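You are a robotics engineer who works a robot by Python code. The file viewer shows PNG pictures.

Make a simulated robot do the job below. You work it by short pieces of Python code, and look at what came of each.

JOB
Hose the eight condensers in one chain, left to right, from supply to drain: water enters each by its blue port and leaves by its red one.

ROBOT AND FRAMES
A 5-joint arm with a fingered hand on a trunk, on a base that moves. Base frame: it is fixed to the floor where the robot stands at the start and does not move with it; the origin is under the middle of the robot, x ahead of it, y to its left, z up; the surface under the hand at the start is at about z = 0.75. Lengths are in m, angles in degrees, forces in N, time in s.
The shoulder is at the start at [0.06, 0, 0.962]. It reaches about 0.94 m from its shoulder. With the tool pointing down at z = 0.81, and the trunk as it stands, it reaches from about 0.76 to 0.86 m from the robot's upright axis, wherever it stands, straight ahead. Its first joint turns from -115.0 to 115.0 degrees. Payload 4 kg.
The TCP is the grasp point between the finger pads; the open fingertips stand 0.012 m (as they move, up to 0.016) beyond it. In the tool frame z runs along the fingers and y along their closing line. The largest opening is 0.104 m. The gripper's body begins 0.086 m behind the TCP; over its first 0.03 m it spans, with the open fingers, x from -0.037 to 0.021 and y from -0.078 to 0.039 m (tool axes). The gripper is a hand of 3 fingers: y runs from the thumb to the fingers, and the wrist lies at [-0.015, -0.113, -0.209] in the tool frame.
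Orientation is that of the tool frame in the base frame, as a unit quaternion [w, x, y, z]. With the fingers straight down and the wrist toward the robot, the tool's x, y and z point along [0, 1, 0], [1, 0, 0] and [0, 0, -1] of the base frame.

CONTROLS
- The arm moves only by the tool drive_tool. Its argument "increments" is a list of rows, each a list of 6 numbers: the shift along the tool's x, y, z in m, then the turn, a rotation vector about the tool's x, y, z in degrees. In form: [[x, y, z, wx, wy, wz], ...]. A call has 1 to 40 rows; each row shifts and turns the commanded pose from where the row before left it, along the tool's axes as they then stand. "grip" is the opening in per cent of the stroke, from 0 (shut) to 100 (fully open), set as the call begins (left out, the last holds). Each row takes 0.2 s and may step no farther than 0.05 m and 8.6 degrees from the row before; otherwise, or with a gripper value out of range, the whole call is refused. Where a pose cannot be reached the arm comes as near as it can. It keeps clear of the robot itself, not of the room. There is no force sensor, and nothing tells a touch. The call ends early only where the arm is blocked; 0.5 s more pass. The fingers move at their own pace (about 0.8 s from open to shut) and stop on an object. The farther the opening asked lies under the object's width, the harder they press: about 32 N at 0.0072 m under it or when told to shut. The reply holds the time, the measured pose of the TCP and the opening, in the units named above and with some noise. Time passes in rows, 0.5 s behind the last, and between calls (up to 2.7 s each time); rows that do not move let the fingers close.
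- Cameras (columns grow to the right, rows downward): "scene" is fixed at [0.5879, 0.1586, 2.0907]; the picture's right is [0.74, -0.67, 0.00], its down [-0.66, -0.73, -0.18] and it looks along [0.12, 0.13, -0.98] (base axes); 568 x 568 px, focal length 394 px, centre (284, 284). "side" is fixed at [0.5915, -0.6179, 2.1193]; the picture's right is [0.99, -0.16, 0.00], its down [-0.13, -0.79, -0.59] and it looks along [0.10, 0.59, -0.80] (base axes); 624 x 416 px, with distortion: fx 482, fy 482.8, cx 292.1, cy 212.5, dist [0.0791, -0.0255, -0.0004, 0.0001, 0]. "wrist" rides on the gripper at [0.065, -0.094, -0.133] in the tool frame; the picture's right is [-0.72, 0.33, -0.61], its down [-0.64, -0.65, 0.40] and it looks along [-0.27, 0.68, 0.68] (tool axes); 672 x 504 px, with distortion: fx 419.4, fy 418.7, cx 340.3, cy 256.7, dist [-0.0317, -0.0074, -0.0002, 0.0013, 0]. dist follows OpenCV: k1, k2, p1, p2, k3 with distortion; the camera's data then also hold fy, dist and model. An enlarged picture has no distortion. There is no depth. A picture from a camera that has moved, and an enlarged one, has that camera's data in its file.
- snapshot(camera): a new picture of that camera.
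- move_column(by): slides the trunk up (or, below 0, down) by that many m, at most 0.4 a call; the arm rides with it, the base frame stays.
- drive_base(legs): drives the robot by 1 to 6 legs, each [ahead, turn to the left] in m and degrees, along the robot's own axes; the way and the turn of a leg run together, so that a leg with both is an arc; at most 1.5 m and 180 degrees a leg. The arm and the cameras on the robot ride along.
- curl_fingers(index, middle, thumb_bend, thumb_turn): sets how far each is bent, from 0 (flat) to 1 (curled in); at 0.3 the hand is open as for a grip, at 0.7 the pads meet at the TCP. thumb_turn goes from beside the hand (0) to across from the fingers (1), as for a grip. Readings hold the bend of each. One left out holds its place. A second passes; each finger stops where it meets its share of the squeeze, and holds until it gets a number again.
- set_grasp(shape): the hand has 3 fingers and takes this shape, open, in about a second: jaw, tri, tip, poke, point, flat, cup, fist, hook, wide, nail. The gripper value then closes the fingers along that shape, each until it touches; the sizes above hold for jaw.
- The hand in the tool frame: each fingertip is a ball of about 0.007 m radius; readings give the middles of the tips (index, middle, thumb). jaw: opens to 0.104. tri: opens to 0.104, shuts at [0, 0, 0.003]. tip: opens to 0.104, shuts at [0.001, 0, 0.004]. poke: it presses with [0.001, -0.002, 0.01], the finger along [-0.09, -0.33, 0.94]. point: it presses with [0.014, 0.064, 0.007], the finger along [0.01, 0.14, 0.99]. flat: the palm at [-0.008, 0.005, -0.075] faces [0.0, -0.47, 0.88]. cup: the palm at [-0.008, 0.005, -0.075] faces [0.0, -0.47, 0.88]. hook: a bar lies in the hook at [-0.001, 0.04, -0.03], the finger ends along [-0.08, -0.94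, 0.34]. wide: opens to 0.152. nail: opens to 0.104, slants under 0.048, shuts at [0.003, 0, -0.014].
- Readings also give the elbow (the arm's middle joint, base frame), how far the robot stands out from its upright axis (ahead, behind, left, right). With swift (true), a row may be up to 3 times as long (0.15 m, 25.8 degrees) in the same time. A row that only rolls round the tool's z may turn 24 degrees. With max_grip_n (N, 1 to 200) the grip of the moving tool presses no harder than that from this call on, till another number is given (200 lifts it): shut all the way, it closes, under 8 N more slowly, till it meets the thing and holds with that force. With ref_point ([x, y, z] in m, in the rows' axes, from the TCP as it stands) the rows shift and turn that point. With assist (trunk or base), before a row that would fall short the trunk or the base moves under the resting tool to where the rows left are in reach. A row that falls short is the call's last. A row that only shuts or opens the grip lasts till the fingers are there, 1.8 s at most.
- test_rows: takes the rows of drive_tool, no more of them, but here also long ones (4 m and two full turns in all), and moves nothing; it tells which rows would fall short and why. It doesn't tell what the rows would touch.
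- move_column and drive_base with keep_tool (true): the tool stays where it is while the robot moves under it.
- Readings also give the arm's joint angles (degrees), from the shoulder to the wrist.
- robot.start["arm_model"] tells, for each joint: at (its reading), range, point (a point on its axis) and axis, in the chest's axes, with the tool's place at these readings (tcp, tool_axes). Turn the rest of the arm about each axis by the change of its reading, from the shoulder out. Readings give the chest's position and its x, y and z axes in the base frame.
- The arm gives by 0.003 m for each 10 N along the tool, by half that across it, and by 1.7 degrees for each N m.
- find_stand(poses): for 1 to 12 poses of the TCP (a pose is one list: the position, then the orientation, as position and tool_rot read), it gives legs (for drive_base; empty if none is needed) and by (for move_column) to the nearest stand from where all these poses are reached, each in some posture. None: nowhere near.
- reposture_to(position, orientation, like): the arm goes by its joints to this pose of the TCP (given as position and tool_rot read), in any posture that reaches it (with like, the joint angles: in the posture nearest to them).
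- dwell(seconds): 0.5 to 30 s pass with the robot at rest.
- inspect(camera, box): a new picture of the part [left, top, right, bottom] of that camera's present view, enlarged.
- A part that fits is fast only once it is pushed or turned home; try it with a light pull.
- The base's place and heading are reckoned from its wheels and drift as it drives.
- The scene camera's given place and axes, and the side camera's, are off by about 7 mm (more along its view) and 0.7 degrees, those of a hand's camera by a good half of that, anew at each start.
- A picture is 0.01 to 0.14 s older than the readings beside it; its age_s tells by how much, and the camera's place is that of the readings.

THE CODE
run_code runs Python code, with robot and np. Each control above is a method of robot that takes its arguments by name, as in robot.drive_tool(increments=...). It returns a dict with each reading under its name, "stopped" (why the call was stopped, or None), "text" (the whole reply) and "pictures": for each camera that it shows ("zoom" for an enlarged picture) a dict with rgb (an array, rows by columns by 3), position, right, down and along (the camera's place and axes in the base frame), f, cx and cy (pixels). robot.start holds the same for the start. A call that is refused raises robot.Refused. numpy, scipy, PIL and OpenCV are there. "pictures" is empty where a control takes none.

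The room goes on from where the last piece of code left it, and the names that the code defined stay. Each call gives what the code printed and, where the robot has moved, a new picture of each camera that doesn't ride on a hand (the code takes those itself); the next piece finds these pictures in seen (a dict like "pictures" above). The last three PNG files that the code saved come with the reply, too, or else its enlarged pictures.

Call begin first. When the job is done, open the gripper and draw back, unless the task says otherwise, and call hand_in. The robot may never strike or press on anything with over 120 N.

Request:
begin()

```text
The code runs in /workdir/runs/start0.
clock: 0.0
position: [0.5645, 0.3688, 1.2029]
tool_rot: [-0.002, 0.465, 0.885, 0.001]
finger_gap: 0.1035
shape: jaw
bend: [0.3, 0.3, 0.3, 0.97]
fingertips: [[0.0064, 0.0573, 0.0032], [-0.0108, 0.0581, 0.0047], [0.0004, -0.0586, 0.0021]]
joint angles: [-34.7, 28.9, 0.0, 38.4, 0.0, 75.6, 0.3]
elbow: [0.2224, 0.1131, 1.2415]
trunk travel left (down, up): [-0.475, 0.515]
robot x, y, heading: [-0.0006, 0.0023, -0.4]
stands out: [0.638, 0.286, 0.417, 0.326]
chest position: [-0.0004, 0.0006, 0.9626]
chest axes: [[1.0, 0.0, 0.0], [0.0, 1.0, -0.0002], [0.0, 0.0002, 1.0]]
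at 0 s; pictures: scene, side
```

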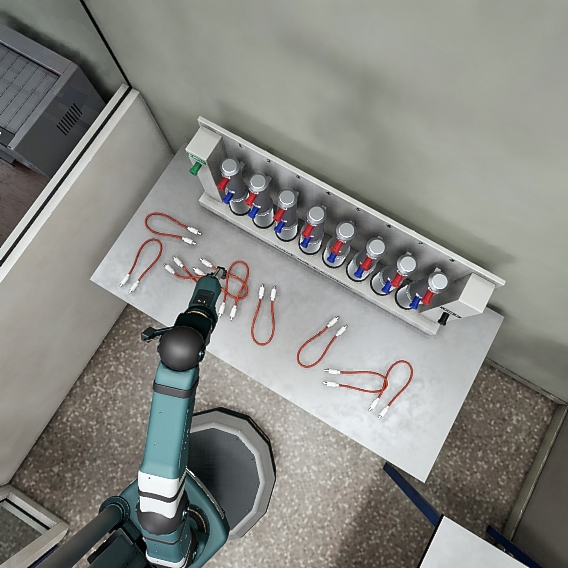

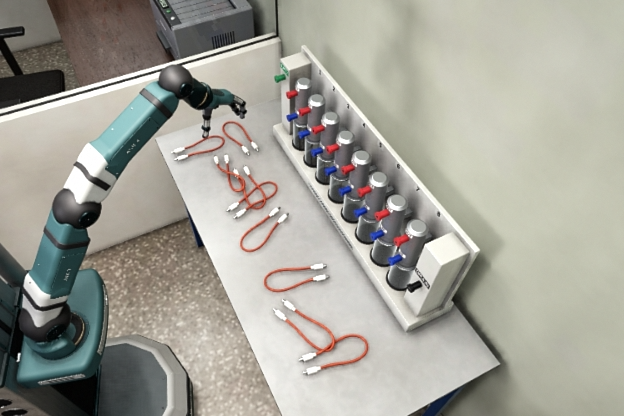

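```python
import pprint, time
for k,v in robot.start.items():
    if k not in ('pictures','text'): print(k, v)
for k,v in robot.start['pictures'].items():
    print(k, {a:b for a,b in v.items() if a!='rgb'})
r=robot.inspect(camera='side', box=[250,40,410,200])
r=robot.inspect(camera='side', box=[330,170,490,330])
r=robot.inspect(camera='scene', box=[100,190,280,370])
print({a:b for a,b in r['pictures']['zoom'].items() if a!='rgb'}, r['pictures']['zoom']['rgb'].shape)
print(r['text'])
```

```text
stopped None
clock 0.0
position [0.5645, 0.3688, 1.2029]
tool_rot [-0.002, 0.465, 0.885, 0.001]
finger_gap 0.1035
shape jaw
bend [0.3, 0.3, 0.3, 0.97]
fingertips [[0.0064, 0.0573, 0.0032], [-0.0108, 0.0581, 0.0047], [0.0004, -0.0586, 0.0021]]
joint angles [-34.7, 28.9, 0.0, 38.4, 0.0, 75.6, 0.3]
elbow [0.2224, 0.1131, 1.2415]
trunk travel left (down, up) [-0.475, 0.515]
robot x, y, heading [-0.0006, 0.0023, -0.4]
stands out [0.638, 0.286, 0.417, 0.326]
chest position [-0.0004, 0.0006, 0.9626]
chest axes [[1.0, 0.0, 0.0], [0.0, 1.0, -0.0002], [0.0, 0.0002, 1.0]]
arm_model {'at': [-34.72, 28.93, 0.0, 38.43, 0.0, 75.65, 0.28], 'range': [[-112.0, 112.0], [-18.0, 155.0], [0.0, 0.0], [2.0, 147.0], [0.0, 0.0], [-115.0, 115.0], [-172.0, 172.0]], 'point': [[0.06, -0.0001, -0.0999], [0.06, -0.0002, 0.0001], [0.1004, 0.0279, 0.0892], [0.2218, 0.1119, 0.279], [0.296, 0.1633, 0.3572], [0.479, 0.2901, 0.4501], [0.5136, 0.3141, 0.3942]], 'axis': [[0.0, 0.0002, -1.0], [-0.5695, 0.822, 0.0001], [0.0, 0.0, 0.0], [-0.5695, 0.822, 0.0001], [0.0, 0.0, 0.0], [-0.5695, 0.822, 0.0001], [0.4947, 0.3429, -0.7985]], 'slides': [False, False, False, False, False, False, False], 'tcp': [0.5636, 0.3673, 0.241], 'tool_axes': [[-0.5663, 0.8242, 0.0031], [0.8242, 0.5663, 0.0002], [-0.0016, 0.0026, -1.0]]}
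scene {'position': array([0.5879, 0.1586, 2.0907]), 'right': array([ 0.7383, -0.6744,  0.    ]), 'down': array([-0.6634, -0.7263, -0.1797]), 'along': array([ 0.1212,  0.1327, -0.9837]), 'f': 393.9, 'cx': 284.0, 'cy': 284.0, 'age_s': 0.06}
wrist {'position': array([0.449 , 0.3662, 1.3368]), 'right': array([ 0.676 , -0.4104,  0.6121]), 'down': array([-0.1764, -0.8965, -0.4064]), 'along': array([ 0.7155,  0.1667, -0.6784]), 'f': 419.4, 'cx': 340.3, 'cy': 256.7, 'fy': 418.7, 'dist': array([-0.0317, -0.0074, -0.0002,  0.0013,  0.    ]), 'model': 'radial', 'age_s': 0.024}
side {'position': array([ 0.5915, -0.6179,  2.1193]), 'right': array([ 0.9867, -0.1626,  0.    ]), 'down': array([-0.1308, -0.7937, -0.5941]), 'along': array([ 0.0966,  0.5862, -0.8044]), 'f': 482.0, 'cx': 292.1, 'cy': 212.5, 'fy': 482.8, 'dist': array([ 0.0791, -0.0255, -0.0004,  0.0001,  0.    ]), 'model': 'radial', 'age_s': 0.053}
{'position': array([0.5879, 0.1586, 2.0907]), 'right': array([ 0.7383, -0.6744,  0.    ]), 'down': array([-0.6634, -0.7263, -0.1797]), 'along': array([ 0.1212,  0.1327, -0.9837]), 'f': 1243.0, 'cx': 580.6, 'cy': 296.6, 'age_s': 0.06} (568, 568, 3)
3.16 times; it has an f, cx and cy of its own
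at 0 s; pictures: 002_zoom.png, 003_zoom.png, 004_zoom.png
```

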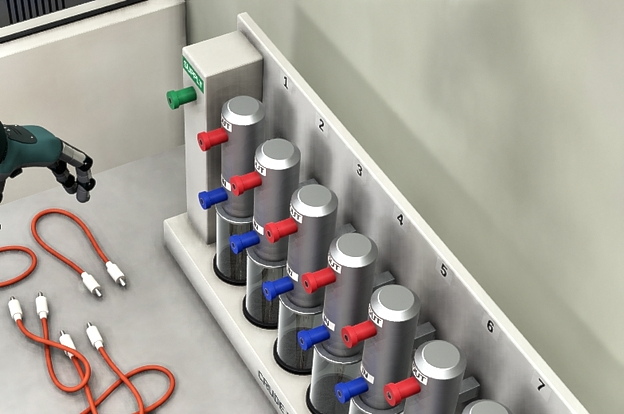

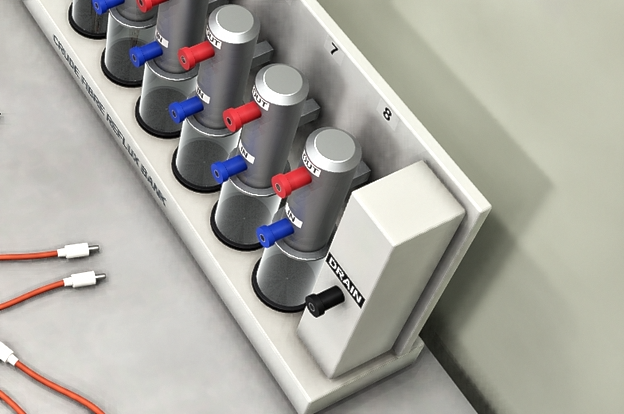

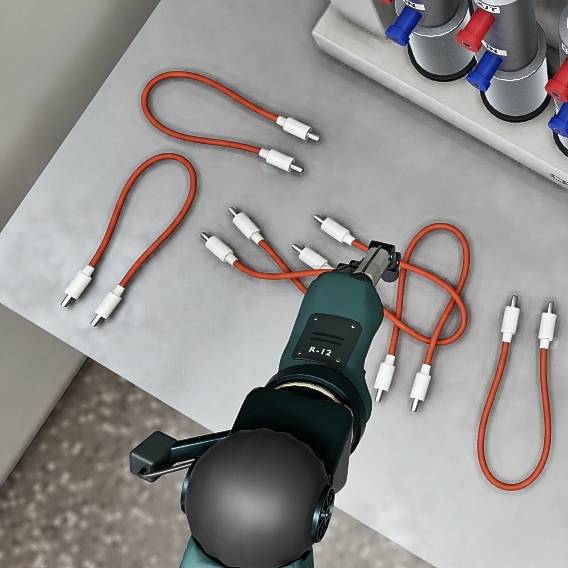

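```python
import numpy as np, cv2, os, pickle
from PIL import Image
from scipy.spatial.transform import Rotation as Rot
from scipy.optimize import least_squares
np.set_printoptions(precision=4, suppress=True, linewidth=160)
def save(img,name):
    Image.fromarray(np.ascontiguousarray(img).astype(np.uint8)).save(name)
def camR(c): return np.array([c['right'],c['down'],c['along']]).T
def Kd(c):
    K=np.array([[c['f'],0,c['cx']],[0,c.get('fy',c['f']),c['cy']],[0,0,1.]])
    return K, np.array(c.get('dist',np.zeros(5)),float)
def proj(c,P):
    P=np.atleast_2d(P).astype(float); X=(P-c['position'])@camR(c)
    K,d=Kd(c)
    return cv2.projectPoints(X.reshape(-1,1,3),np.zeros(3),np.zeros(3),K,d)[0].reshape(-1,2)
def ray(c,uv):
    K,d=Kd(c); n=cv2.undistortPoints(np.array(uv,float).reshape(-1,1,2),K,d).reshape(-1,2)[0]
    v=camR(c)@np.array([n[0],n[1],1]); return np.array(c['position']), v/np.linalg.norm(v)
def onz(c,uv,z):
    o,v=ray(c,uv); return o+v*(z-o[2])/v[2]
def tri(obs):
    A=np.zeros((3,3));b=np.zeros(3);rs=[ray(c,uv) for c,uv in obs]
    for o,v in rs:
        M=np.eye(3)-np.outer(v,v);A+=M;b+=M@o
    p=np.linalg.solve(A,b)
    return p,[np.linalg.norm(np.cross(p-o,v)) for o,v in rs]
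def zoom(cam,box): return robot.inspect(camera=cam,box=[int(b) for b in box])['pictures']['zoom']
def snap(cam): return robot.snapshot(camera=cam)['pictures'][cam]
S0=robot.start['pictures']
w=snap('wrist'); save(w['rgb'],'w.png')
za=zoom('scene',[180,130,330,280]); save(za['rgb'],'za.png')
zb=zoom('scene',[320,200,470,350]); save(zb['rgb'],'zb.png')
print(os.getcwd(), os.listdir('.'))
```

```text
/workdir/runs/start0 ['za.png', 'now.json', '.link', '.new', '.mark', 'w.png', '.shown', 'printed.txt', 'pics', 'zb.png']
at 0 s; pictures: w.png, za.png, zb.png
```

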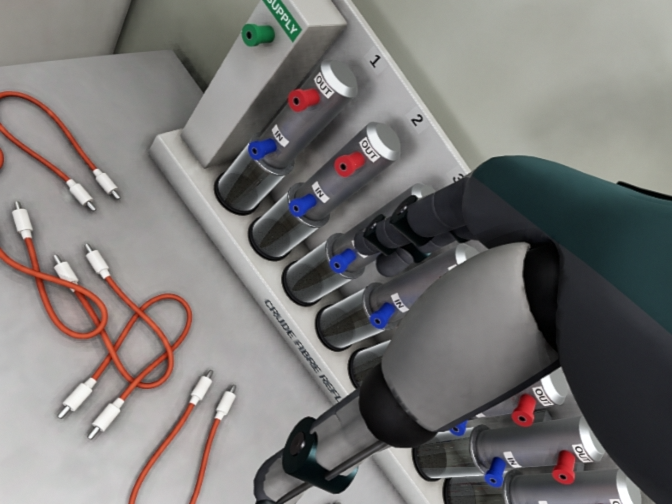

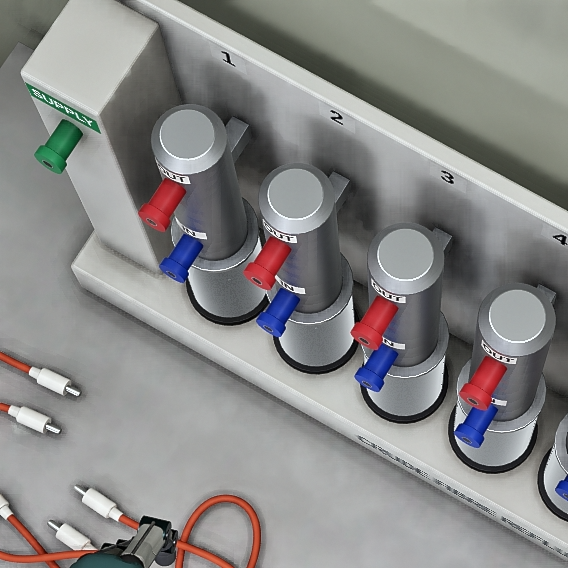

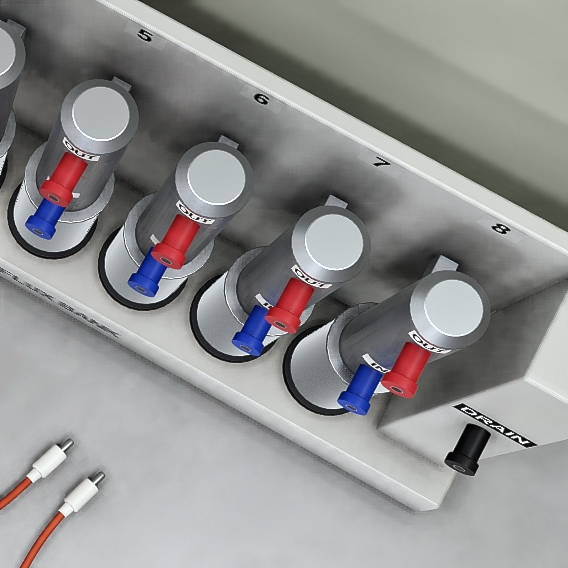

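```python
sa=zoom('side',[250,40,410,200]); sb=zoom('side',[330,170,490,330])
pts={'sup':((47,165),(171,101)),'r1':((152,222),(202,142)),'b1':((172,274),(204,201)),'r2':((256,279),(235,187)),'b2':((269,329),(234,244)),
'r3':((364,340),(270,233)),'b3':((368,384),(267,291)),'r4':((474,401),(308,283)),'b4':((468,440),(302,339))}
for k,(a,b) in pts.items(): print(k,*tri([(za,a),(sa,b)]))
pts={'r6':((165,261),(184,57)),'b6':((142,290),(174,113)),'r7':((281,325),(229,121)),'b7':((246,349),(217,173)),'r8':((397,390),(279,188)),'b8':((352,408),(263,238)),'drain':((459,467),(311,306))}
for k,(a,b) in pts.items(): print(k,*tri([(zb,a),(sb,b)]))
print('table', [onz(S0['scene'],p,0.75) for p in [(90,278),(424,483),(503,317),(181,150)]])
print(tri([(S0['scene'],(503,317)),(S0['side'],(499,364))]))
print(tri([(S0['scene'],(90,278)),(S0['side'],(155,137))]))
print(tri([(zb,(72,440)),(sb,(99,249))]),tri([(zb,(103,474)),(sb,(105,277))]))
print('cond top',tri([(zb,(333,243)),(sb,(281,80))]))
print('base corner',tri([(zb,(415,512)),(sb,(305,412))]))
z1=zoom('scene',[300,305,360,365]); save(z1['rgb'],'z1.png')
z2=zoom('side',[285,245,345,305]); save(z2['rgb'],'z2.png')
z3=zoom('scene',[305,340,425,440]); save(z3['rgb'],'z3.png')
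```

```text
sup [0.7441 0.6953 1.0758] [np.float64(0.00875610420423802), np.float64(0.008756104204238072)]
r1 [0.7714 0.6104 1.0754] [np.float64(0.008306527402824391), np.float64(0.008306527402824332)]
b1 [0.7724 0.6103 0.977 ] [np.float64(0.009203242426049687), np.float64(0.009203242426049685)]
r2 [0.7993 0.5292 1.0691] [np.float64(0.008159632537747326), np.float64(0.008159632537747383)]
b2 [0.7979 0.5242 0.9782] [np.float64(0.008601090441090024), np.float64(0.00860109044108988)]
r3 [0.8256 0.4416 1.0714] [np.float64(0.008319068545133054), np.float64(0.008319068545133068)]
b3 [0.8251 0.4393 0.9755] [np.float64(0.008118882883073995), np.float64(0.008118882883074241)]
r4 [0.853  0.3552 1.0711] [np.float64(0.00839860523431859), np.float64(0.008398605234318625)]
b4 [0.8514 0.3533 0.9775] [np.float64(0.008038728153370618), np.float64(0.008038728153370788)]
r6 [0.9058 0.184  1.0704] [np.float64(0.008584879726086687), np.float64(0.008584879726086549)]
b6 [0.9057 0.182  0.9722] [np.float64(0.007814842920117845), np.float64(0.007814842920117705)]
r7 [0.9334 0.0967 1.0665] [np.float64(0.007361583181287347), np.float64(0.007361583181287262)]
b7 [0.9328 0.0958 0.9706] [np.float64(0.008051547460986554), np.float64(0.008051547460986677)]
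r8 [0.9612 0.0099 1.0643] [np.float64(0.0075639292602781545), np.float64(0.0075639292602775205)]
b8 [0.9606 0.0094 0.9679] [np.float64(0.007758459579532762), np.float64(0.0077584595795330315)]
drain [ 0.9873 -0.0762  0.9677] [np.float64(0.006978587903671998), np.float64(0.006978587903672264)]
table [array([0.2704, 0.809 , 0.75  ]), array([ 0.6484, -0.4327,  0.75  ]), array([ 1.227 , -0.2483,  0.75  ]), array([0.8114, 0.9668, 0.75  ])]
(array([ 1.2285, -0.2444,  0.7666]), [np.float64(0.008456589776314841), np.float64(0.008456589776315238)])
(array([0.2865, 0.7857, 0.7967]), [np.float64(0.004900242841978255), np.float64(0.004900242841978222)])
(array([0.8195, 0.1311, 0.7784]), [np.float64(0.007921251401809314), np.float64(0.007921251401809175)]) (array([0.8186, 0.0912, 0.7795]), [np.float64(0.007825584665649586), np.float64(0.00782558466565008)])
cond top (array([0.9886, 0.1149, 1.1007]), [np.float64(0.007220756529169144), np.float64(0.0072207565291690584)])
base corner (array([ 0.9999, -0.1162,  0.7832]), [np.float64(0.0117640513967472), np.float64(0.011764051396747466)])
at 0 s; pictures: z1.png, z2.png, z3.png
```

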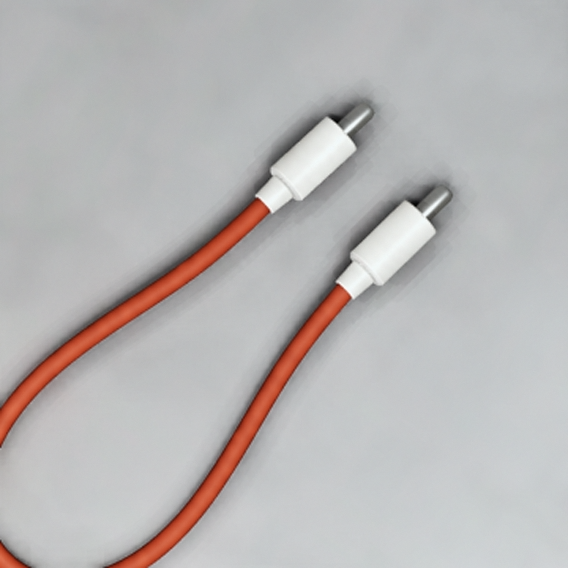

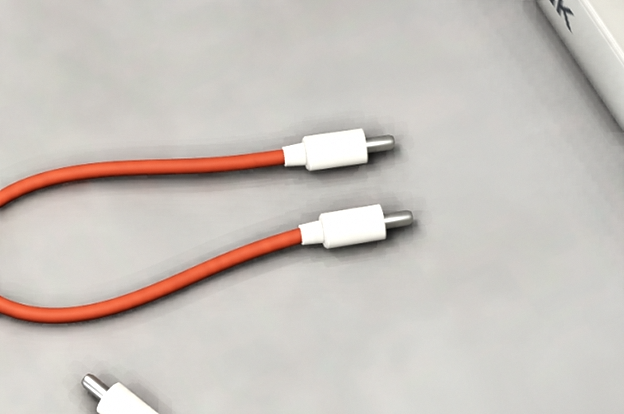

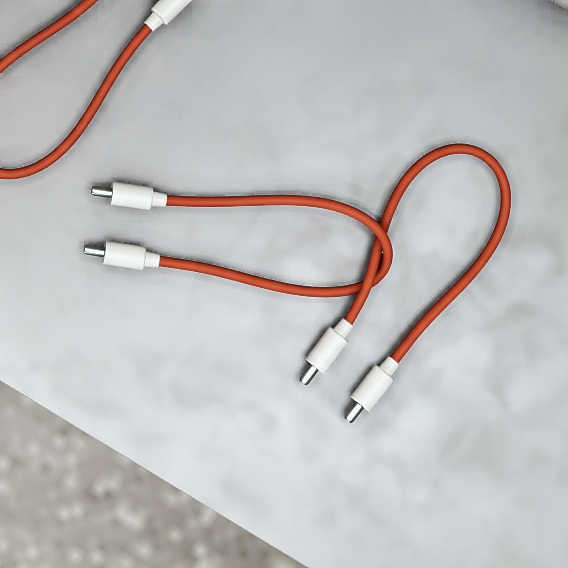

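```python
AM=robot.start['arm_model']
def q2R(q): return Rot.from_quat([q[1],q[2],q[3],q[0]]).as_matrix()
def R2q(R):
    x=Rot.from_matrix(R).as_quat(); return [float(x[3]),float(x[0]),float(x[1]),float(x[2])]
def T_(R,p):
    T=np.eye(4);T[:3,:3]=R;T[:3,3]=p;return T
def rv(axis,deg): 
    a=np.array(axis,float); return Rot.from_rotvec(a/np.linalg.norm(a)*np.radians(deg)).as_matrix()
def unit(v): v=np.array(v,float); return v/np.linalg.norm(v)
def fk_chest(q):
    T=np.eye(4)
    for i in range(7):
        if np.linalg.norm(AM['axis'][i])<.5: continue
        R=rv(AM['axis'][i],q[i]-AM['at'][i]);p=np.array(AM['point'][i])
        T=T@T_(R,p-R@p)
    R0=Rot.from_matrix(np.array(AM['tool_axes']).T).as_matrix()
    return T@T_(R0,AM['tcp'])
r=robot.snapshot(camera='wrist'); print(r.keys()); print(r['text'])
rs=[robot.dwell(seconds=0.5) for i in range(8)]
for r in rs: print(r['clock'],r['position'],r['tool_rot'],r['joint angles'],r['robot x, y, heading'],r['chest position'],r['finger_gap'])
print(r['text'])
T=fk_chest(AM['at']);print(T)
print(fk_chest([0,0,0,0,0,0,0]))
cs=[snap('wrist') for i in range(4)]
for c in cs: print(c['position'],c['along'],c['right'])
```

```text
dict_keys(['stopped', 'text', 'taken', 'pictures'])
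taken
0.5 [0.5645, 0.3689, 1.2028] [-0.002, 0.465, 0.885, 0.001] [-34.7, 28.9, 0.0, 38.4, 0.0, 75.6, 0.3] [-0.0006, 0.0023, -0.4] [-0.0004, 0.0006, 0.9626] 0.1035
1.0 [0.5645, 0.3689, 1.2029] [-0.002, 0.465, 0.885, 0.001] [-34.7, 28.9, 0.0, 38.4, 0.0, 75.6, 0.3] [-0.0006, 0.0023, -0.4] [-0.0004, 0.0006, 0.9626] 0.1035
1.5 [0.5645, 0.3689, 1.2029] [-0.002, 0.465, 0.885, 0.001] [-34.7, 28.9, 0.0, 38.4, 0.0, 75.6, 0.3] [-0.0006, 0.0023, -0.4] [-0.0004, 0.0006, 0.9626] 0.1035
2.0 [0.5645, 0.3689, 1.2029] [-0.002, 0.465, 0.885, 0.001] [-34.7, 28.9, 0.0, 38.4, 0.0, 75.6, 0.3] [-0.0006, 0.0023, -0.4] [-0.0004, 0.0006, 0.9626] 0.1035
2.5 [0.5645, 0.3689, 1.2029] [-0.002, 0.465, 0.885, 0.001] [-34.7, 28.9, 0.0, 38.4, 0.0, 75.6, 0.3] [-0.0006, 0.0023, -0.4] [-0.0004, 0.0006, 0.9626] 0.1035
3.1 [0.5645, 0.3689, 1.2029] [-0.002, 0.465, 0.885, 0.001] [-34.7, 28.9, 0.0, 38.4, 0.0, 75.6, 0.3] [-0.0006, 0.0023, -0.4] [-0.0004, 0.0006, 0.9626] 0.1035
3.6 [0.5645, 0.3689, 1.2029] [-0.002, 0.465, 0.885, 0.001] [-34.7, 28.9, 0.0, 38.4, 0.0, 75.6, 0.3] [-0.0006, 0.0023, -0.4] [-0.0004, 0.0006, 0.9626] 0.1035
4.1 [0.5645, 0.3689, 1.2029] [-0.002, 0.465, 0.885, 0.001] [-34.7, 28.9, 0.0, 38.4, 0.0, 75.6, 0.3] [-0.0006, 0.0023, -0.4] [-0.0004, 0.0006, 0.9626] 0.1035
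clock: 4.1
position: [0.5645, 0.3689, 1.2029]
tool_rot: [-0.002, 0.465, 0.885, 0.001]
finger_gap: 0.1035
shape: jaw
bend: [0.3, 0.3, 0.3, 0.97]
fingertips: [[0.0064, 0.0573, 0.0032], [-0.0108, 0.0581, 0.0047], [0.0004, -0.0586, 0.0021]]
joint angles: [-34.7, 28.9, 0.0, 38.4, 0.0, 75.6, 0.3]
elbow: [0.2224, 0.1131, 1.2415]
trunk travel left (down, up): [-0.475, 0.515]
robot x, y, heading: [-0.0006, 0.0023, -0.4]
stands out: [0.638, 0.286, 0.417, 0.326]
chest position: [-0.0004, 0.0006, 0.9626]
chest axes: [[1.0, 0.0, 0.0], [0.0, 1.0, -0.0002], [0.0, 0.0002, 1.0]]
[[-0.5663  0.8242 -0.0016  0.5636]
 [ 0.8242  0.5663  0.0026  0.3673]
 [ 0.0031  0.0002 -1.      0.241 ]
 [ 0.      0.      0.      1.    ]]
[[ 0.0001 -0.7988  0.6016  0.0952]
 [ 1.      0.     -0.0001  0.0148]
 [ 0.0001  0.6016  0.7988  0.9294]
 [ 0.      0.      0.      1.    ]]
[0.449  0.3662 1.3368] [ 0.7155  0.1667 -0.6784] [ 0.6759 -0.4104  0.6121]
[0.449  0.3662 1.3368] [ 0.7155  0.1667 -0.6784] [ 0.6759 -0.4104  0.6121]
[0.449  0.3662 1.3368] [ 0.7155  0.1667 -0.6784] [ 0.6759 -0.4104  0.6121]
[0.449  0.3662 1.3368] [ 0.7155  0.1667 -0.6784] [ 0.6759 -0.4104  0.6121]
at 4 s; pictures: scene, side
```

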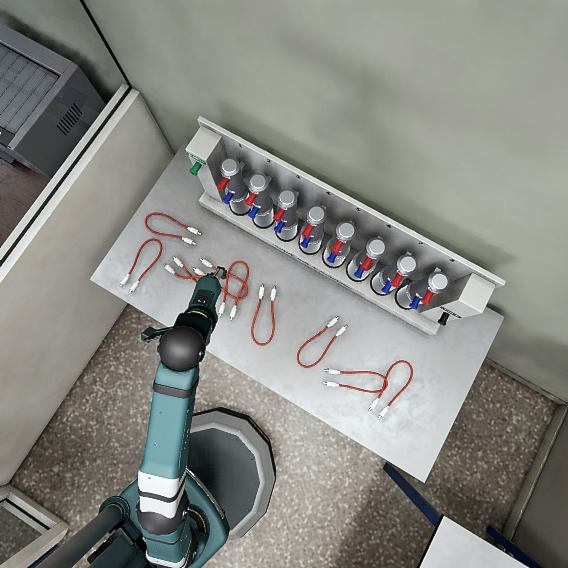

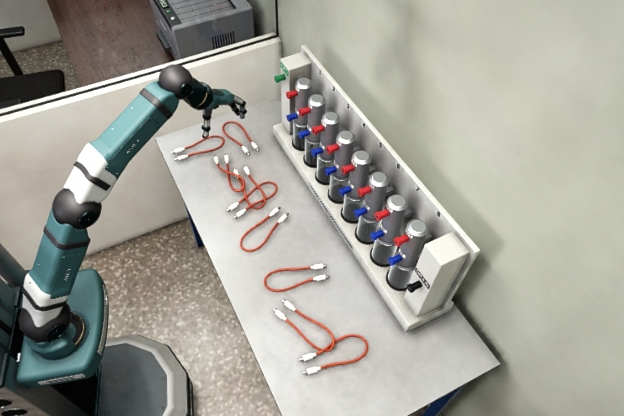

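```python
T0=fk_chest([0]*7)
_az=np.radians(-AM['at'][0]); _e=np.array([np.cos(_az),np.sin(_az),0])
_P=[np.array(p) for p in AM['point']]
_u=_P[3]-_P[1]; _f=_P[5]-_P[3]
L1=np.hypot(_u@_e,_u[2]); O1=np.degrees(np.arctan2(_u@_e,_u[2]))-AM['at'][1]
L2=np.hypot(_f@_e,_f[2]); O2=np.degrees(np.arctan2(_f@_e,_f[2]))-AM['at'][1]-AM['at'][3]
W0=np.array([0.06+L1*np.sin(np.radians(O1))+L2*np.sin(np.radians(O2)),0,L1*np.cos(np.radians(O1))+L2*np.cos(np.radians(O2))])
V0=T0[:3,3]-W0; R0=T0[:3,:3]
def Rz(d): c,s=np.cos(np.radians(d)),np.sin(np.radians(d)); return np.array([[c,-s,0],[s,c,0],[0,0,1]])
def Ry(d): c,s=np.cos(np.radians(d)),np.sin(np.radians(d)); return np.array([[c,0,s],[0,1,0],[-s,0,c]])
def Rx(d): c,s=np.cos(np.radians(d)),np.sin(np.radians(d)); return np.array([[1,0,0],[0,c,-s],[0,s,c]])
print(L1,O1,L2,O2,V0)
class St: pass
st=St()
def upd(r):
    st.r=r; st.p=np.array(r['position']); st.R=q2R(r['tool_rot']); st.q=np.array(r['joint angles'])
    st.c=np.array(r['chest position']); st.Rc=np.array(r['chest axes']).T
    st.gap=r['finger_gap']; st.tips=np.array(r['fingertips']); st.th=st.q[1]+st.q[3]+st.q[5]
    st.base=np.array(r['robot x, y, heading'])
    return r
def ik(p,th,ro,c=None,Rc=None):
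    """TCP position, pitch sum, roll -> R (world), joints, ok"""
    c=st.c if c is None else c; Rc=st.Rc if Rc is None else Rc
    pc=Rc.T@(np.array(p)-c)-np.array([0.06,0,0]); M=Ry(th)@Rz(ro); v=M@V0
    rho=np.hypot(pc[0],pc[1]); az=np.degrees(np.arctan2(pc[1],pc[0])-np.arcsin(np.clip(v[1]/rho,-1,1)))
    wr=np.sqrt(max(rho**2-v[1]**2,0))-v[0]; wz=pc[2]-v[2]; D=np.hypot(wr,wz)
    cb=(D*D-L1*L1-L2*L2)/(2*L1*L2); ok=abs(cb)<1; b=np.arccos(np.clip(cb,-1,1))
    a1=np.arctan2(wr,wz)-np.arctan2(L2*np.sin(b),L1+L2*np.cos(b))
    q2=np.degrees(a1)-O1; q4=np.degrees(a1+b)-O2-q2; q6=th-q2-q4
    q=np.array([-az,q2,0,q4,0,q6,ro])
    ok=ok and abs(az)<111 and -17<q2<154 and 14<q4<146 and abs(q6)<114 and abs(ro)<171.5
    return Rc@Rz(az)@M@R0,q,ok
upd(rs[-1])
R,q,ok=ik(st.p,st.th,st.q[6]);print(q,ok,np.degrees(Rot.from_matrix(R.T@st.R).as_rotvec()))
print(fk_chest(q)[:3,3]+st.c-st.p)
rr=upd(robot.drive_tool(increments=[[0,0,-0.01,0,0,0]]));print(rr['text'])
for i in range(3):
    rr=upd(robot.drive_tool(increments=[[0,0,0,0,0,0]]));print(st.p,rr['tool_rot'],st.q,st.c,st.base,rr['clock'])
print(rr.keys(), rr['pictures'].keys())
```

```text
0.34136616667544095 6.283281668927948 0.356626260281892 -6.030641284870391 [0.0353 0.0148 0.2354]
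[-34.7294  29.1792   0.      38.139    0.      75.5819   0.3   ] True [ 0.1125  0.0921 -0.0724]
[-0.0001 -0.0001  0.0003]
clock: 4.7
position: [0.5629, 0.368, 1.2132]
tool_rot: [-0.001, 0.465, 0.885, 0.002]
finger_gap: 0.1035
shape: jaw
bend: [0.3, 0.3, 0.3, 0.97]
fingertips: [[0.0064, 0.0573, 0.0032], [-0.0108, 0.0581, 0.0047], [0.0004, -0.0586, 0.0021]]
joint angles: [-34.7, 31.1, 0.0, 32.8, 0.0, 79.0, 0.3]
elbow: [0.2329, 0.1162, 1.2356]
joints allow a turn about the tool's z of: [0.0, 0.0]
trunk travel left (down, up): [-0.475, 0.515]
robot x, y, heading: [-0.0006, 0.0023, -0.4]
stands out: [0.637, 0.286, 0.417, 0.326]
chest position: [-0.0004, 0.0005, 0.9626]
chest axes: [[1.0, 0.0, 0.0001], [0.0, 1.0, -0.0001], [-0.0001, 0.0001, 1.0]]
[0.563  0.3682 1.2127] [-0.002, 0.465, 0.885, 0.001] [-34.7  31.2   0.   32.8   0.   79.    0.3] [-0.0003  0.0006  0.9626] [-0.0006  0.0023 -0.4   ] 4.9
[0.5632 0.3671 1.213 ] [-0.002, 0.465, 0.885, 0.001] [-34.7  31.2   0.   32.8   0.   79.    0.3] [-0.0003  0.0006  0.9626] [-0.0006  0.0023 -0.4   ] 5.2
[0.5632 0.3671 1.213 ] [-0.002, 0.465, 0.885, 0.001] [-34.7  31.2   0.   32.8   0.   79.    0.3] [-0.0004  0.0006  0.9626] [-0.0006  0.0023 -0.4   ] 5.5
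dict_keys(['stopped', 'text', 'clock', 'position', 'tool_rot', 'finger_gap', 'shape', 'bend', 'fingertips', 'joint angles', 'elbow', "joints allow a turn about the tool's z of", 'trunk travel left (down, up)', 'robot x, y, heading', 'stands out', 'chest position', 'chest axes', 'pictures']) dict_keys([])
at 6 s; pictures: scene, side
```

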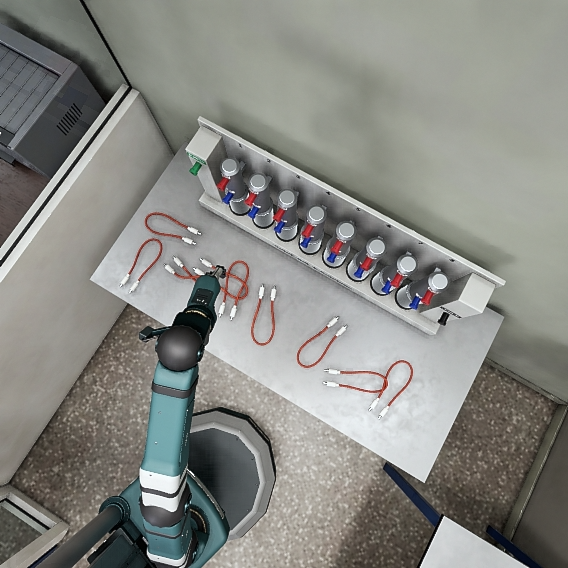

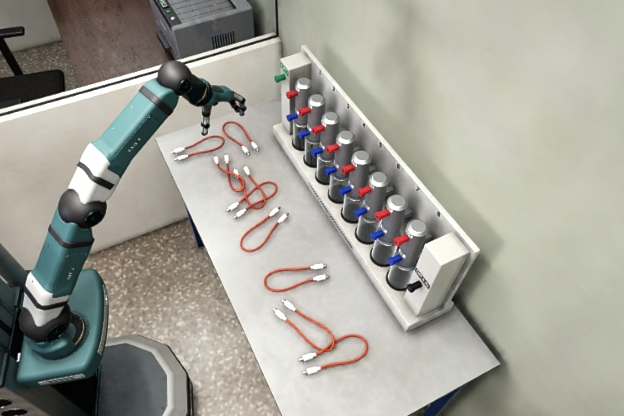

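```python
def fk(q,c=None,Rc=None):
    c=st.c if c is None else c; Rc=st.Rc if Rc is None else Rc
    q2=np.radians(q[1]+O1); q4=np.radians(q[1]+q[3]+O2); M=Ry(q[1]+q[3]+q[5])@Rz(q[6])
    w=np.array([L1*np.sin(q2)+L2*np.sin(q4),0,L1*np.cos(q2)+L2*np.cos(q4)])+M@V0
    return c+Rc@(np.array([0.06,0,0])+Rz(-q[0])@w), Rc@Rz(-q[0])@M@R0
def rebase():
    p,R=fk(st.q); st.cp=p; st.cR=R; st.cth=st.th; st.cro=st.q[6]
def ang(Ra,Rb): return np.degrees(Rot.from_matrix(Ra.T@Rb).as_rotvec())
def send(poses,**kw):
    """poses: list of (p,R); relative to tracked commanded pose"""
    rows=[];p,R=st.cp,st.cR
    for pn,Rn in poses:
        rows.append([float(x) for x in np.r_[R.T@(pn-p),ang(R,Rn)]]);p,R=pn,Rn
    out=None
    for i in range(0,len(rows),40):
        out=upd(robot.drive_tool(increments=rows[i:i+40],**kw))
        if out['stopped']:
            print('STOPPED',out['stopped']); rebase(); return False
    st.cp,st.cR=np.array(p),R
    return True
def plan(p0,th0,ro0,p,th,ro,step=0.03,astep=6.0):
    p=np.array(p,float)
    n=max(1,int(np.ceil(max(np.linalg.norm(p-p0)/step,np.hypot(th-th0,ro-ro0)/astep))))
    while True:
        out=[];good=True;Rp=ik(p0,th0,ro0)[0]
        for i in range(1,n+1):
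            s=i/n; pi=p0+(p-p0)*s; R,q,ok=ik(pi,th0+(th-th0)*s,ro0+(ro-ro0)*s)
            if not ok: raise ValueError(f'unreachable {pi} {q}')
            if np.linalg.norm(ang(Rp,R))>min(8.0,astep*1.25): good=False;break
            out.append((pi,R));Rp=R
        if good: return out
        n=int(n*1.3)+1
def goto(p,th=None,ro=None,step=0.03,astep=6.0,reb=False,verb=True,**kw):
    if reb: rebase()
    th=st.cth if th is None else th; ro=st.cro if ro is None else ro
    ok=send(plan(st.cp,st.cth,st.cro,p,th,ro,step,astep),**kw)
    if ok: st.cth,st.cro=th,ro
    if verb: rep()
    return ok
def rep():
    pf,Rf=fk(st.q)
    print('t %.1f'%st.r['clock'],'p',st.p,'err mm',((st.p-st.cp)*1e3).round(1),'fk',((pf-st.cp)*1e3).round(1),'ang',ang(st.cR,st.R).round(1),'q',st.q[[0,1,3,5,6]],'gap',st.gap)
rebase()
goto([0.62,0.30,1.12],115,0)
print(st.r['text'])
w=snap('wrist');save(w['rgb'],'w.png')
```

```text
t 7.0 p [0.6207 0.3016 1.1196] err mm [ 0.7  1.6 -0.4] fk [-0.1  0.1  1.7] ang [-0.1 -0.1 -0.2] q [-26.8   7.6  95.1  12.1  -0.2] gap 0.1037
clock: 7.0
position: [0.6207, 0.3016, 1.1196]
tool_rot: [0.129, 0.507, 0.827, 0.206]
finger_gap: 0.1037
shape: jaw
bend: [0.3, 0.3, 0.3, 0.97]
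fingertips: [[0.0064, 0.0573, 0.0032], [-0.0108, 0.0581, 0.0047], [0.0004, -0.0586, 0.0021]]
joint angles: [-26.8, 7.6, 0.0, 95.1, 0.0, 12.1, -0.2]
elbow: [0.1338, 0.0359, 1.2939]
joints allow a turn about the tool's z of: [0.0, 0.0]
trunk travel left (down, up): [-0.475, 0.515]
robot x, y, heading: [-0.0006, 0.0023, -0.4]
stands out: [0.685, 0.286, 0.341, 0.326]
chest position: [-0.0003, 0.0006, 0.9627]
chest axes: [[1.0, 0.0, -0.0001], [0.0, 1.0, -0.0002], [0.0001, 0.0002, 1.0]]
at 7 s; pictures: scene, side, w.png
```

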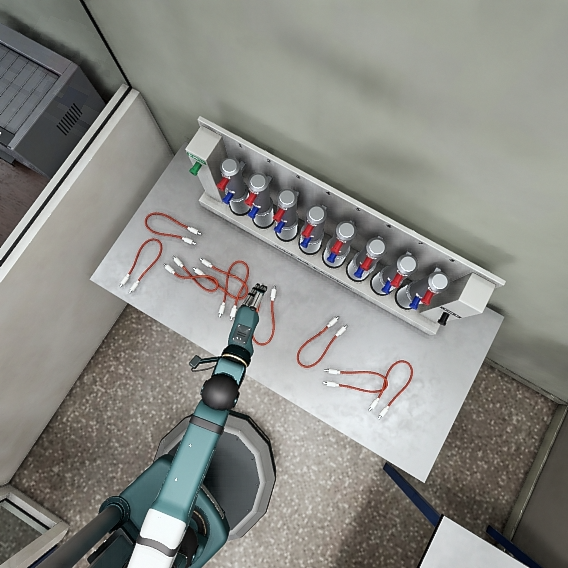

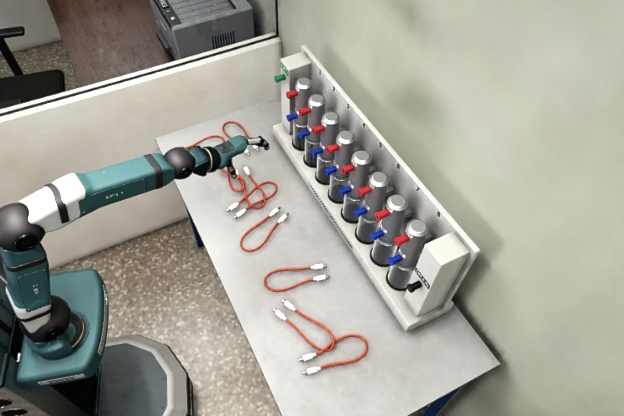

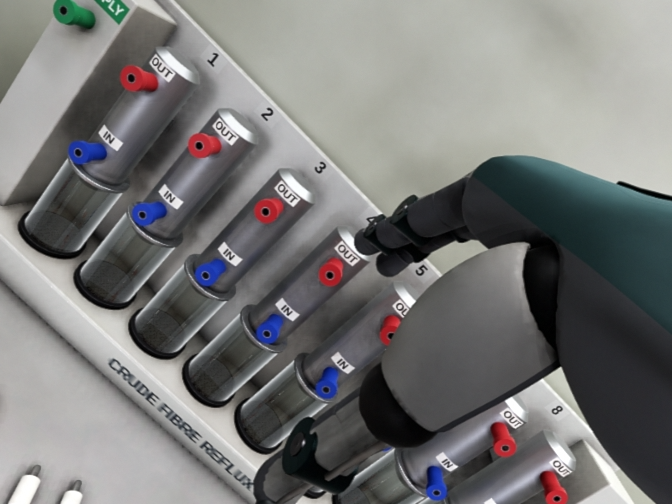

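```python
z=zoom('wrist',[150,110,262,194]);save(z['rgb'],'z1.png');print({a:b for a,b in z.items() if a!='rgb'})
send([(st.cp,st.cR)]*2,grip=15);rep();print(st.tips)
w=snap('wrist');save(w['rgb'],'w.png')
c=proj(S0['side'],st.p)[0]
z=zoom('side',[c[0]-90,c[1]-35,c[0]+30,c[1]+45]);save(z['rgb'],'z2.png')
```

```text
{'position': array([0.4604, 0.293 , 1.1927]), 'right': array([ 0.322 , -0.6399,  0.6978]), 'down': array([-0.0521, -0.7479, -0.6617]), 'along': array([ 0.9453,  0.1768, -0.2741]), 'f': 2463.1, 'cx': 1133.0, 'cy': 874.5, 'age_s': 0.048}
t 9.1 p [0.6208 0.3013 1.1198] err mm [ 0.8  1.3 -0.2] fk [-0.1 -0.   0.9] ang [ 0.  -0.1 -0.2] q [-26.8   7.7  95.   12.3  -0.2] gap 0.0152
[[ 0.0064  0.0145  0.0035]
 [-0.0103  0.0156  0.0034]
 [ 0.0004 -0.0154  0.0036]]
at 9 s; pictures: scene, side, z1.png, w.png, z2.png
```

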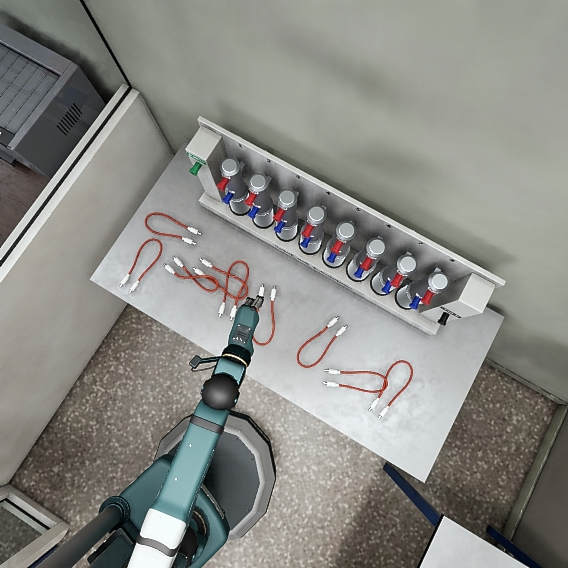

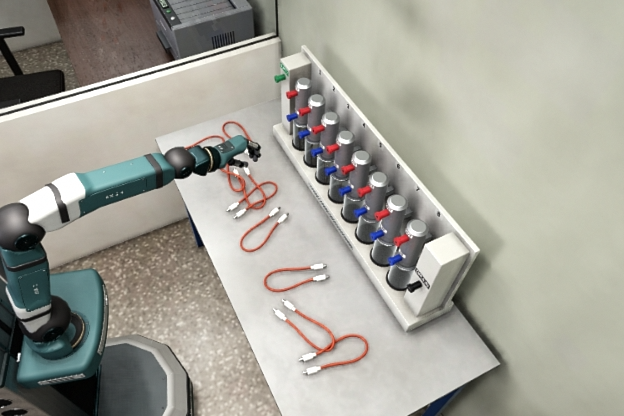

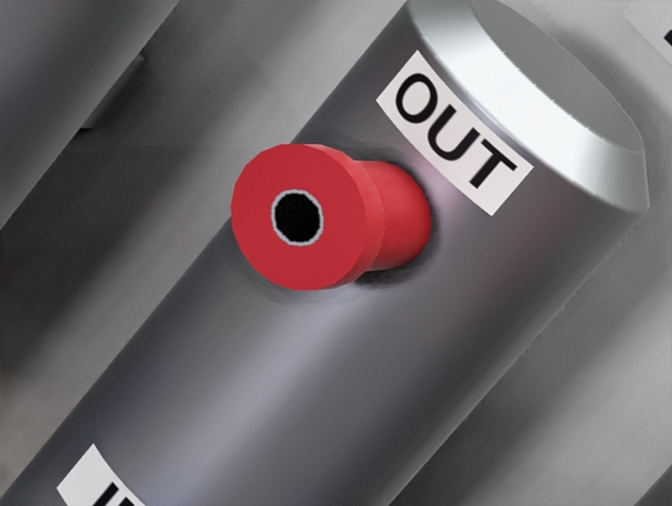

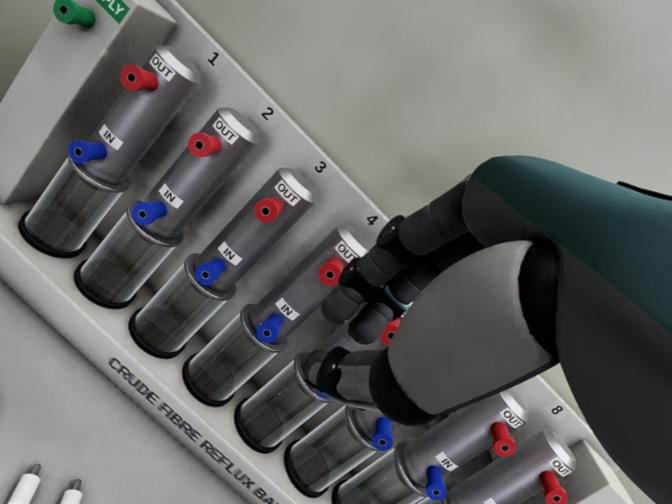

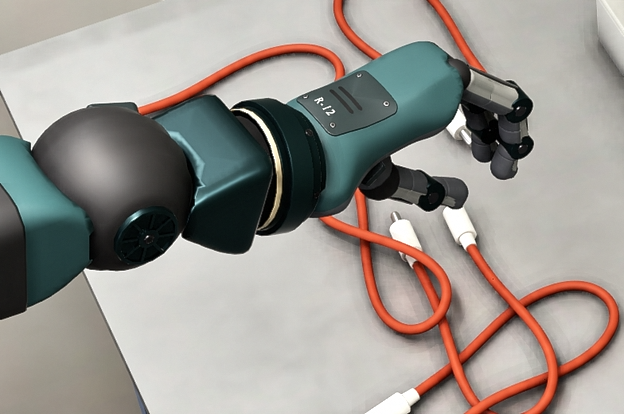

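```python
RA=17.5
rack=dict(o=np.array([0.744,0.690,0.0]),a=RA,zb=0.958,zr=1.054,s=0.09)
names=['sup']+[c+str(i) for i in range(1,9) for c in 'br']+['drain']
def port(k,rk=None):
    rk=rack if rk is None else rk
    i=0 if k=='sup' else 9 if k=='drain' else int(k[1]); z=rk['zr'] if k[0] in 'sr' else rk['zb']
    t=Rz(rk['a'])@[0,-1,0]
    return np.array([rk['o'][0],rk['o'][1],z])+t*rk['s']*i
def colmask(img,k):
    f=img.astype(float);r,g,b=f[...,0],f[...,1],f[...,2];s=f.sum(-1)+20
    if k[0]=='r': return (r-np.maximum(g,b))/s
    if k[0]=='b': return (b-np.maximum(g,r))/s
    if k[0]=='s': return (g-np.maximum(b,r))/s
def find_hole(c,k,P,tol=0.02):
    """centre of the hole+ring of port k near the projection of P"""
    if k=='drain': return None
    uv=proj(c,P)[0]; d=(P-c['position'])@c['along']; sc=c['f']/d
    m=cv2.GaussianBlur(colmask(c['rgb'],k).astype(np.float32),(0,0),0.8)
    H,W=m.shape; x0,x1=int(max(0,uv[0]-sc*(tol+.015))),int(min(W,uv[0]+sc*(tol+.015)));y0,y1=int(max(0,uv[1]-sc*(tol+.015))),int(min(H,uv[1]+sc*(tol+.015)))
    if x1-x0<10 or y1-y0<10: return None
    sub=m[y0:y1,x0:x1]; hi=np.percentile(sub,97)
    if hi<0.1: return None
    mask=(sub>hi*0.45).astype(np.uint8)
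    cs,h=cv2.findContours(mask,cv2.RETR_CCOMP,cv2.CHAIN_APPROX_NONE)
    best=None
    for i,cn in enumerate(cs):
        if h[0][i][3]>=0 and len(cn)>=8:
            e=cv2.fitEllipse(cn); D=max(e[1])/sc; A=cv2.contourArea(cn)
            if 0.006<D<0.012 and A>0.9*np.pi/4*e[1][0]*e[1][1]:
                ce=np.array(e[0])+[x0,y0]
                if best is None or np.linalg.norm(ce-uv)<np.linalg.norm(best[0]-uv): best=(ce,D)
    return best
def zoom_at(cam,c,P,fac=6):
    H,W=c['rgb'].shape[:2]; uv=proj(c,P)[0]; w_,h_=W/fac,H/fac
    x=np.clip(uv[0]-w_/2,0,W-w_); y=np.clip(uv[1]-h_/2,0,H-h_)
    return zoom(cam,[round(x),round(y),round(x+w_),round(y+h_)])
def inview(c,P,m=15):
    H,W=c['rgb'].shape[:2]
    if (P-c['position'])@c['along']<0.03: return False
    X=(P-c['position'])@camR(c)
    if np.hypot(X[0],X[1])/X[2]>1.3: return False
    uv=proj(c,P)[0]; return m<uv[0]<W-m and m<uv[1]<H-m
def holes(cam,keys=None,tol=0.02,fac=5):
    c=snap(cam);out={}
    for k in (keys or names):
        P=port(k)
        if k=='drain' or not inview(c,P): continue
        z=zoom_at(cam,c,P,fac); b=find_hole(z,k,P,tol)
        if b is not None: out[k]=(np.array([(b[0][0]-z['cx'])/z['f'],(b[0][1]-z['cy'])/z.get('fy',z['f'])]),b[1])
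    return c,out
t0=time.time()
c,o=holes('wrist');print(time.time()-t0)
for k,(n,D) in o.items():
    X=(port(k)-c['position'])@camR(c);print(k,n,D,(n-X[:2]/X[2])*X[2]*1e3)
```

```text
17.458268880844116
sup [-0.6841 -0.6106] 0.010796172894999335 [  1.2482 -10.0151]
b1 [-0.6371 -0.2549] 0.010023308020974755 [ -1.1183 -11.6251]
r1 [-0.5077 -0.4354] 0.010226814357764206 [ -1.1378 -11.3119]
b2 [-0.4768 -0.1024] 0.009694789035860003 [ -3.35   -12.4083]
r2 [-0.3394 -0.2684] 0.009841800540805416 [ -3.0823 -12.2276]
b3 [-0.3232  0.0437] 0.009522138700503379 [ -5.1773 -12.8485]
r3 [-0.1787 -0.109 ] 0.009518436326476537 [ -4.6938 -12.8064]
b4 [-0.176   0.1836] 0.009420432177708942 [ -6.6731 -12.9998]
r4 [-0.0252  0.0433] 0.009392897656819733 [ -5.9483 -13.0654]
b6 [0.1006 0.4464] 0.009489516343704402 [ -8.778 -12.529]
r7 [0.3967 0.4623] 0.009930094100996103 [ -7.9637 -11.9399]
at 9 s; pictures: 052_zoom.png, 053_zoom.png, 054_zoom.png
```

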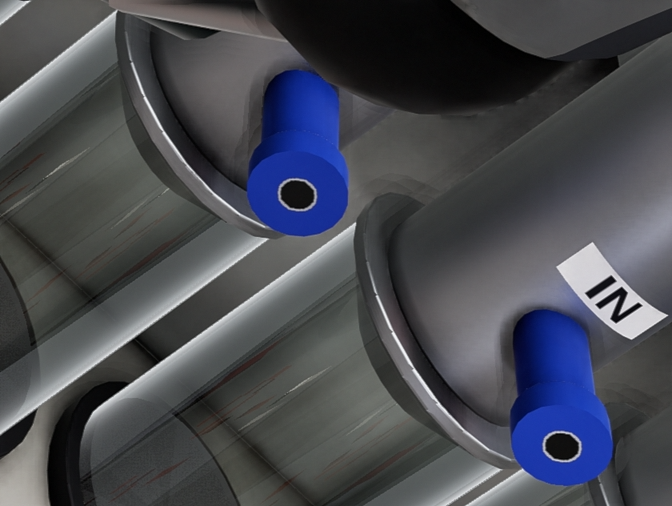

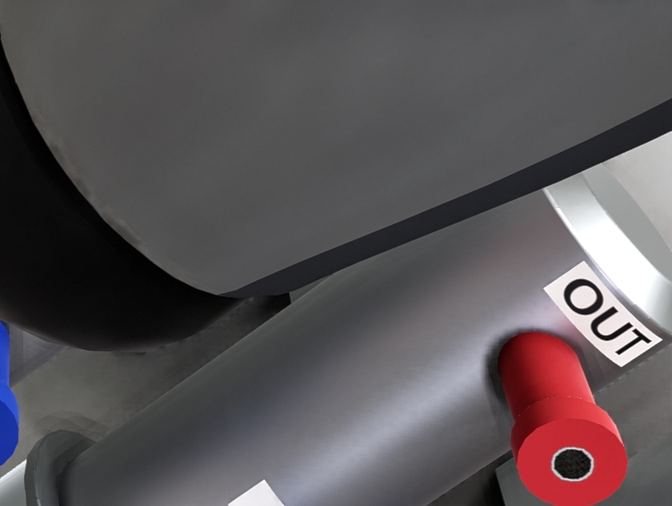

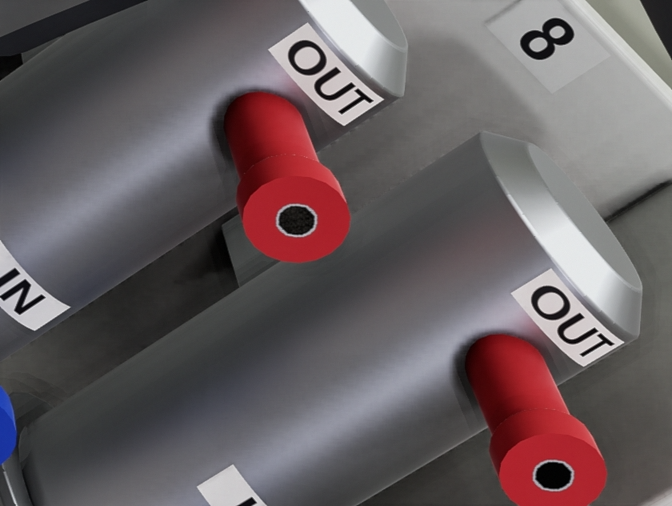

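```python
def holes(cam,keys=None,tol=0.02,fac=3.5):
    c=snap(cam);out={};zs=[]
    for k in (keys or names):
        P=port(k)
        if k=='drain' or not inview(c,P): continue
        z=None
        for zz in zs:
            sc=zz['f']/((P-zz['position'])@zz['along'])
            if inview(zz,P,m=sc*0.025): z=zz
        if z is None: z=zoom_at(cam,c,P,fac); zs.append(z)
        b=find_hole(z,k,P,tol)
        if b is not None: out[k]=(np.array([(b[0][0]-z['cx'])/z['f'],(b[0][1]-z['cy'])/z.get('fy',z['f'])]),b[1])
    return c,out
CAL=[]
def rec(c,o): CAL.append(dict(c={a:b for a,b in c.items() if a!='rgb'},o=o,q=st.q.copy(),p=st.p.copy(),R=st.R.copy(),ch=st.c.copy(),Rc=st.Rc.copy(),cp=st.cp.copy(),cR=st.cR.copy(),el=np.array(st.r['elbow'])))
rec(c,o)
rack['o'][:2]+=[0.0,0.0]; rack['zb']+=0.005; rack['zr']+=0.005
poses=[([0.70,0.30,1.08],110,0),([0.72,0.25,1.05],120,60),([0.70,0.32,1.05],125,-60),([0.62,0.48,1.05],120,-120),([0.76,0.10,1.05],115,130),([0.76,0.08,1.02],135,0),([0.68,0.35,1.10],140,90),([0.58,0.2,1.0],100,-30)]
for p,th,ro in poses:
    try:
        goto(p,th,ro); robot.dwell(seconds=0.5); send([(st.cp,st.cR)]); rep()
    except ValueError as e: print(e); continue
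    c,o=holes('wrist');rec(c,o);print(list(o))
save(c['rgb'],'w.png')
```

```text
t 10.2 p [0.7022 0.3011 1.0799] err mm [ 2.2  1.1 -0.1] fk [0.9 0.8 0.6] ang [ 0.1 -0.  -0.1] q [-23.9  19.9  88.2   2.   -0.2] gap 0.0154
t 10.9 p [0.7023 0.3007 1.0797] err mm [ 2.3  0.7 -0.3] fk [1.3 0.9 0. ] ang [-0.   0.  -0.3] q [-23.9  19.9  88.3   1.8  -0.2] gap 0.0154
['b2', 'r2', 'b3', 'r3', 'b4', 'r4', 'b5', 'b6', 'r7']
t 13.5 p [0.7206 0.2492 1.0482] err mm [ 0.6 -0.8 -1.8] fk [ 0.5  0.1 -0.7] ang [0.1 0.1 0.2] q [-17.6  21.6  89.5   9.   60.2] gap 0.0154
t 14.3 p [0.7206 0.2489 1.0485] err mm [ 0.6 -1.1 -1.5] fk [ 0.2 -0.1  0.6] ang [ 0.1 -0.   0.1] q [-17.6  21.5  89.5   9.   60. ] gap 0.0154
['b3', 'b4', 'r4', 'b5', 'r5', 'r6', 'r7', 'r8']
t 19.1 p [0.6989 0.32   1.0502] err mm [-1.1  0.   0.2] fk [-0.5  0.2  1.2] ang [ 0.1 -0.1 -0.1] q [-28.4  26.5  75.7  22.8 -60.1] gap 0.0154
t 19.8 p [0.6986 0.3201 1.0502] err mm [-1.4  0.1  0.2] fk [-0.7  0.2  1.2] ang [ 0.1 -0.  -0. ] q [-28.4  26.5  75.7  22.8 -60. ] gap 0.0154
['b1', 'r1', 'b2', 'r2', 'b3', 'b4', 'b5']
t 22.5 p [0.6197 0.4803 1.0497] err mm [-0.3  0.3 -0.3] fk [-1.   1.  -0.4] ang [-0.2 -0.1 -0.3] q [ -43.6   26.4   83.6   10.2 -120.3] gap 0.0154
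t 23.2 p [0.6199 0.4801 1.0501] err mm [-0.1  0.1  0.1] fk [-0.   0.  -0.2] ang [-0.   0.  -0.1] q [ -43.5   26.4   83.6   10.1 -120. ] gap 0.0154
['b1', 'r1', 'b2', 'r2']
t 32.5 p [0.7598 0.0986 1.049 ] err mm [-0.2 -1.4 -1. ] fk [-1.   0.3 -0.5] ang [ 0.  -0.1 -0. ] q [ -6.7  20.6 100.1  -5.7 129.9] gap 0.0154
t 33.2 p [0.7598 0.0987 1.0489] err mm [-0.2 -1.3 -1.1] fk [-1.   0.4 -0.1] ang [ 0.  -0.1 -0. ] q [ -6.7  20.6 100.1  -5.8 129.9] gap 0.0154
['b5', 'b6', 'r6', 'b7', 'r7', 'b8', 'r8']
t 38.1 p [0.7615 0.0797 1.0183] err mm [ 1.5 -0.3 -1.7] fk [ 0.3 -1.  -0.5] ang [-0.3 -0.1 -0.2] q [-5.2 31.  68.9 34.8 -0.3] gap 0.0154
t 38.8 p [0.7619 0.0798 1.0182] err mm [ 1.9 -0.2 -1.8] fk [ 0.7 -0.8 -0.6] ang [-0.3 -0.1  0.1] q [-5.2 31.1 68.7 35.   0. ] gap 0.0154
['b5', 'b6', 'r6', 'b7', 'r7']
t 42.5 p [0.6819 0.3489 1.099 ] err mm [ 1.9 -1.1 -1. ] fk [ 1.3 -0.3 -0.3] ang [-0.   0.3  0. ] q [-26.5  28.2  63.6  48.1  90.2] gap 0.0154
t 43.2 p [0.6814 0.3493 1.0989] err mm [ 1.4 -0.7 -1.1] fk [ 0.4  0.9 -0.3] ang [ 0.   0.1 -0. ] q [-26.6  28.2  63.6  48.1  90.1] gap 0.0154
['b1', 'b2', 'r2', 'b3', 'r3', 'b4', 'r4', 'b5', 'r5', 'b6']
t 48.1 p [0.5806 0.1998 0.9997] err mm [ 0.6 -0.2 -0.3] fk [-0.3  0.2  0.9] ang [-0.2 -0.1 -0.1] q [-21.5   2.5 132.  -34.8 -30.1] gap 0.0154
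t 48.8 p [0.5806 0.1998 0.9998] err mm [ 0.6 -0.2 -0.2] fk [-0.   0.3  1.5] ang [-0.1 -0.1  0. ] q [-21.5   2.5 131.9 -34.7 -30. ] gap 0.0154
['b2', 'r2', 'b3', 'r3', 'b4', 'r4', 'b5', 'r6', 'b7', 'r8']
at 49 s; pictures: scene, side, w.png
```

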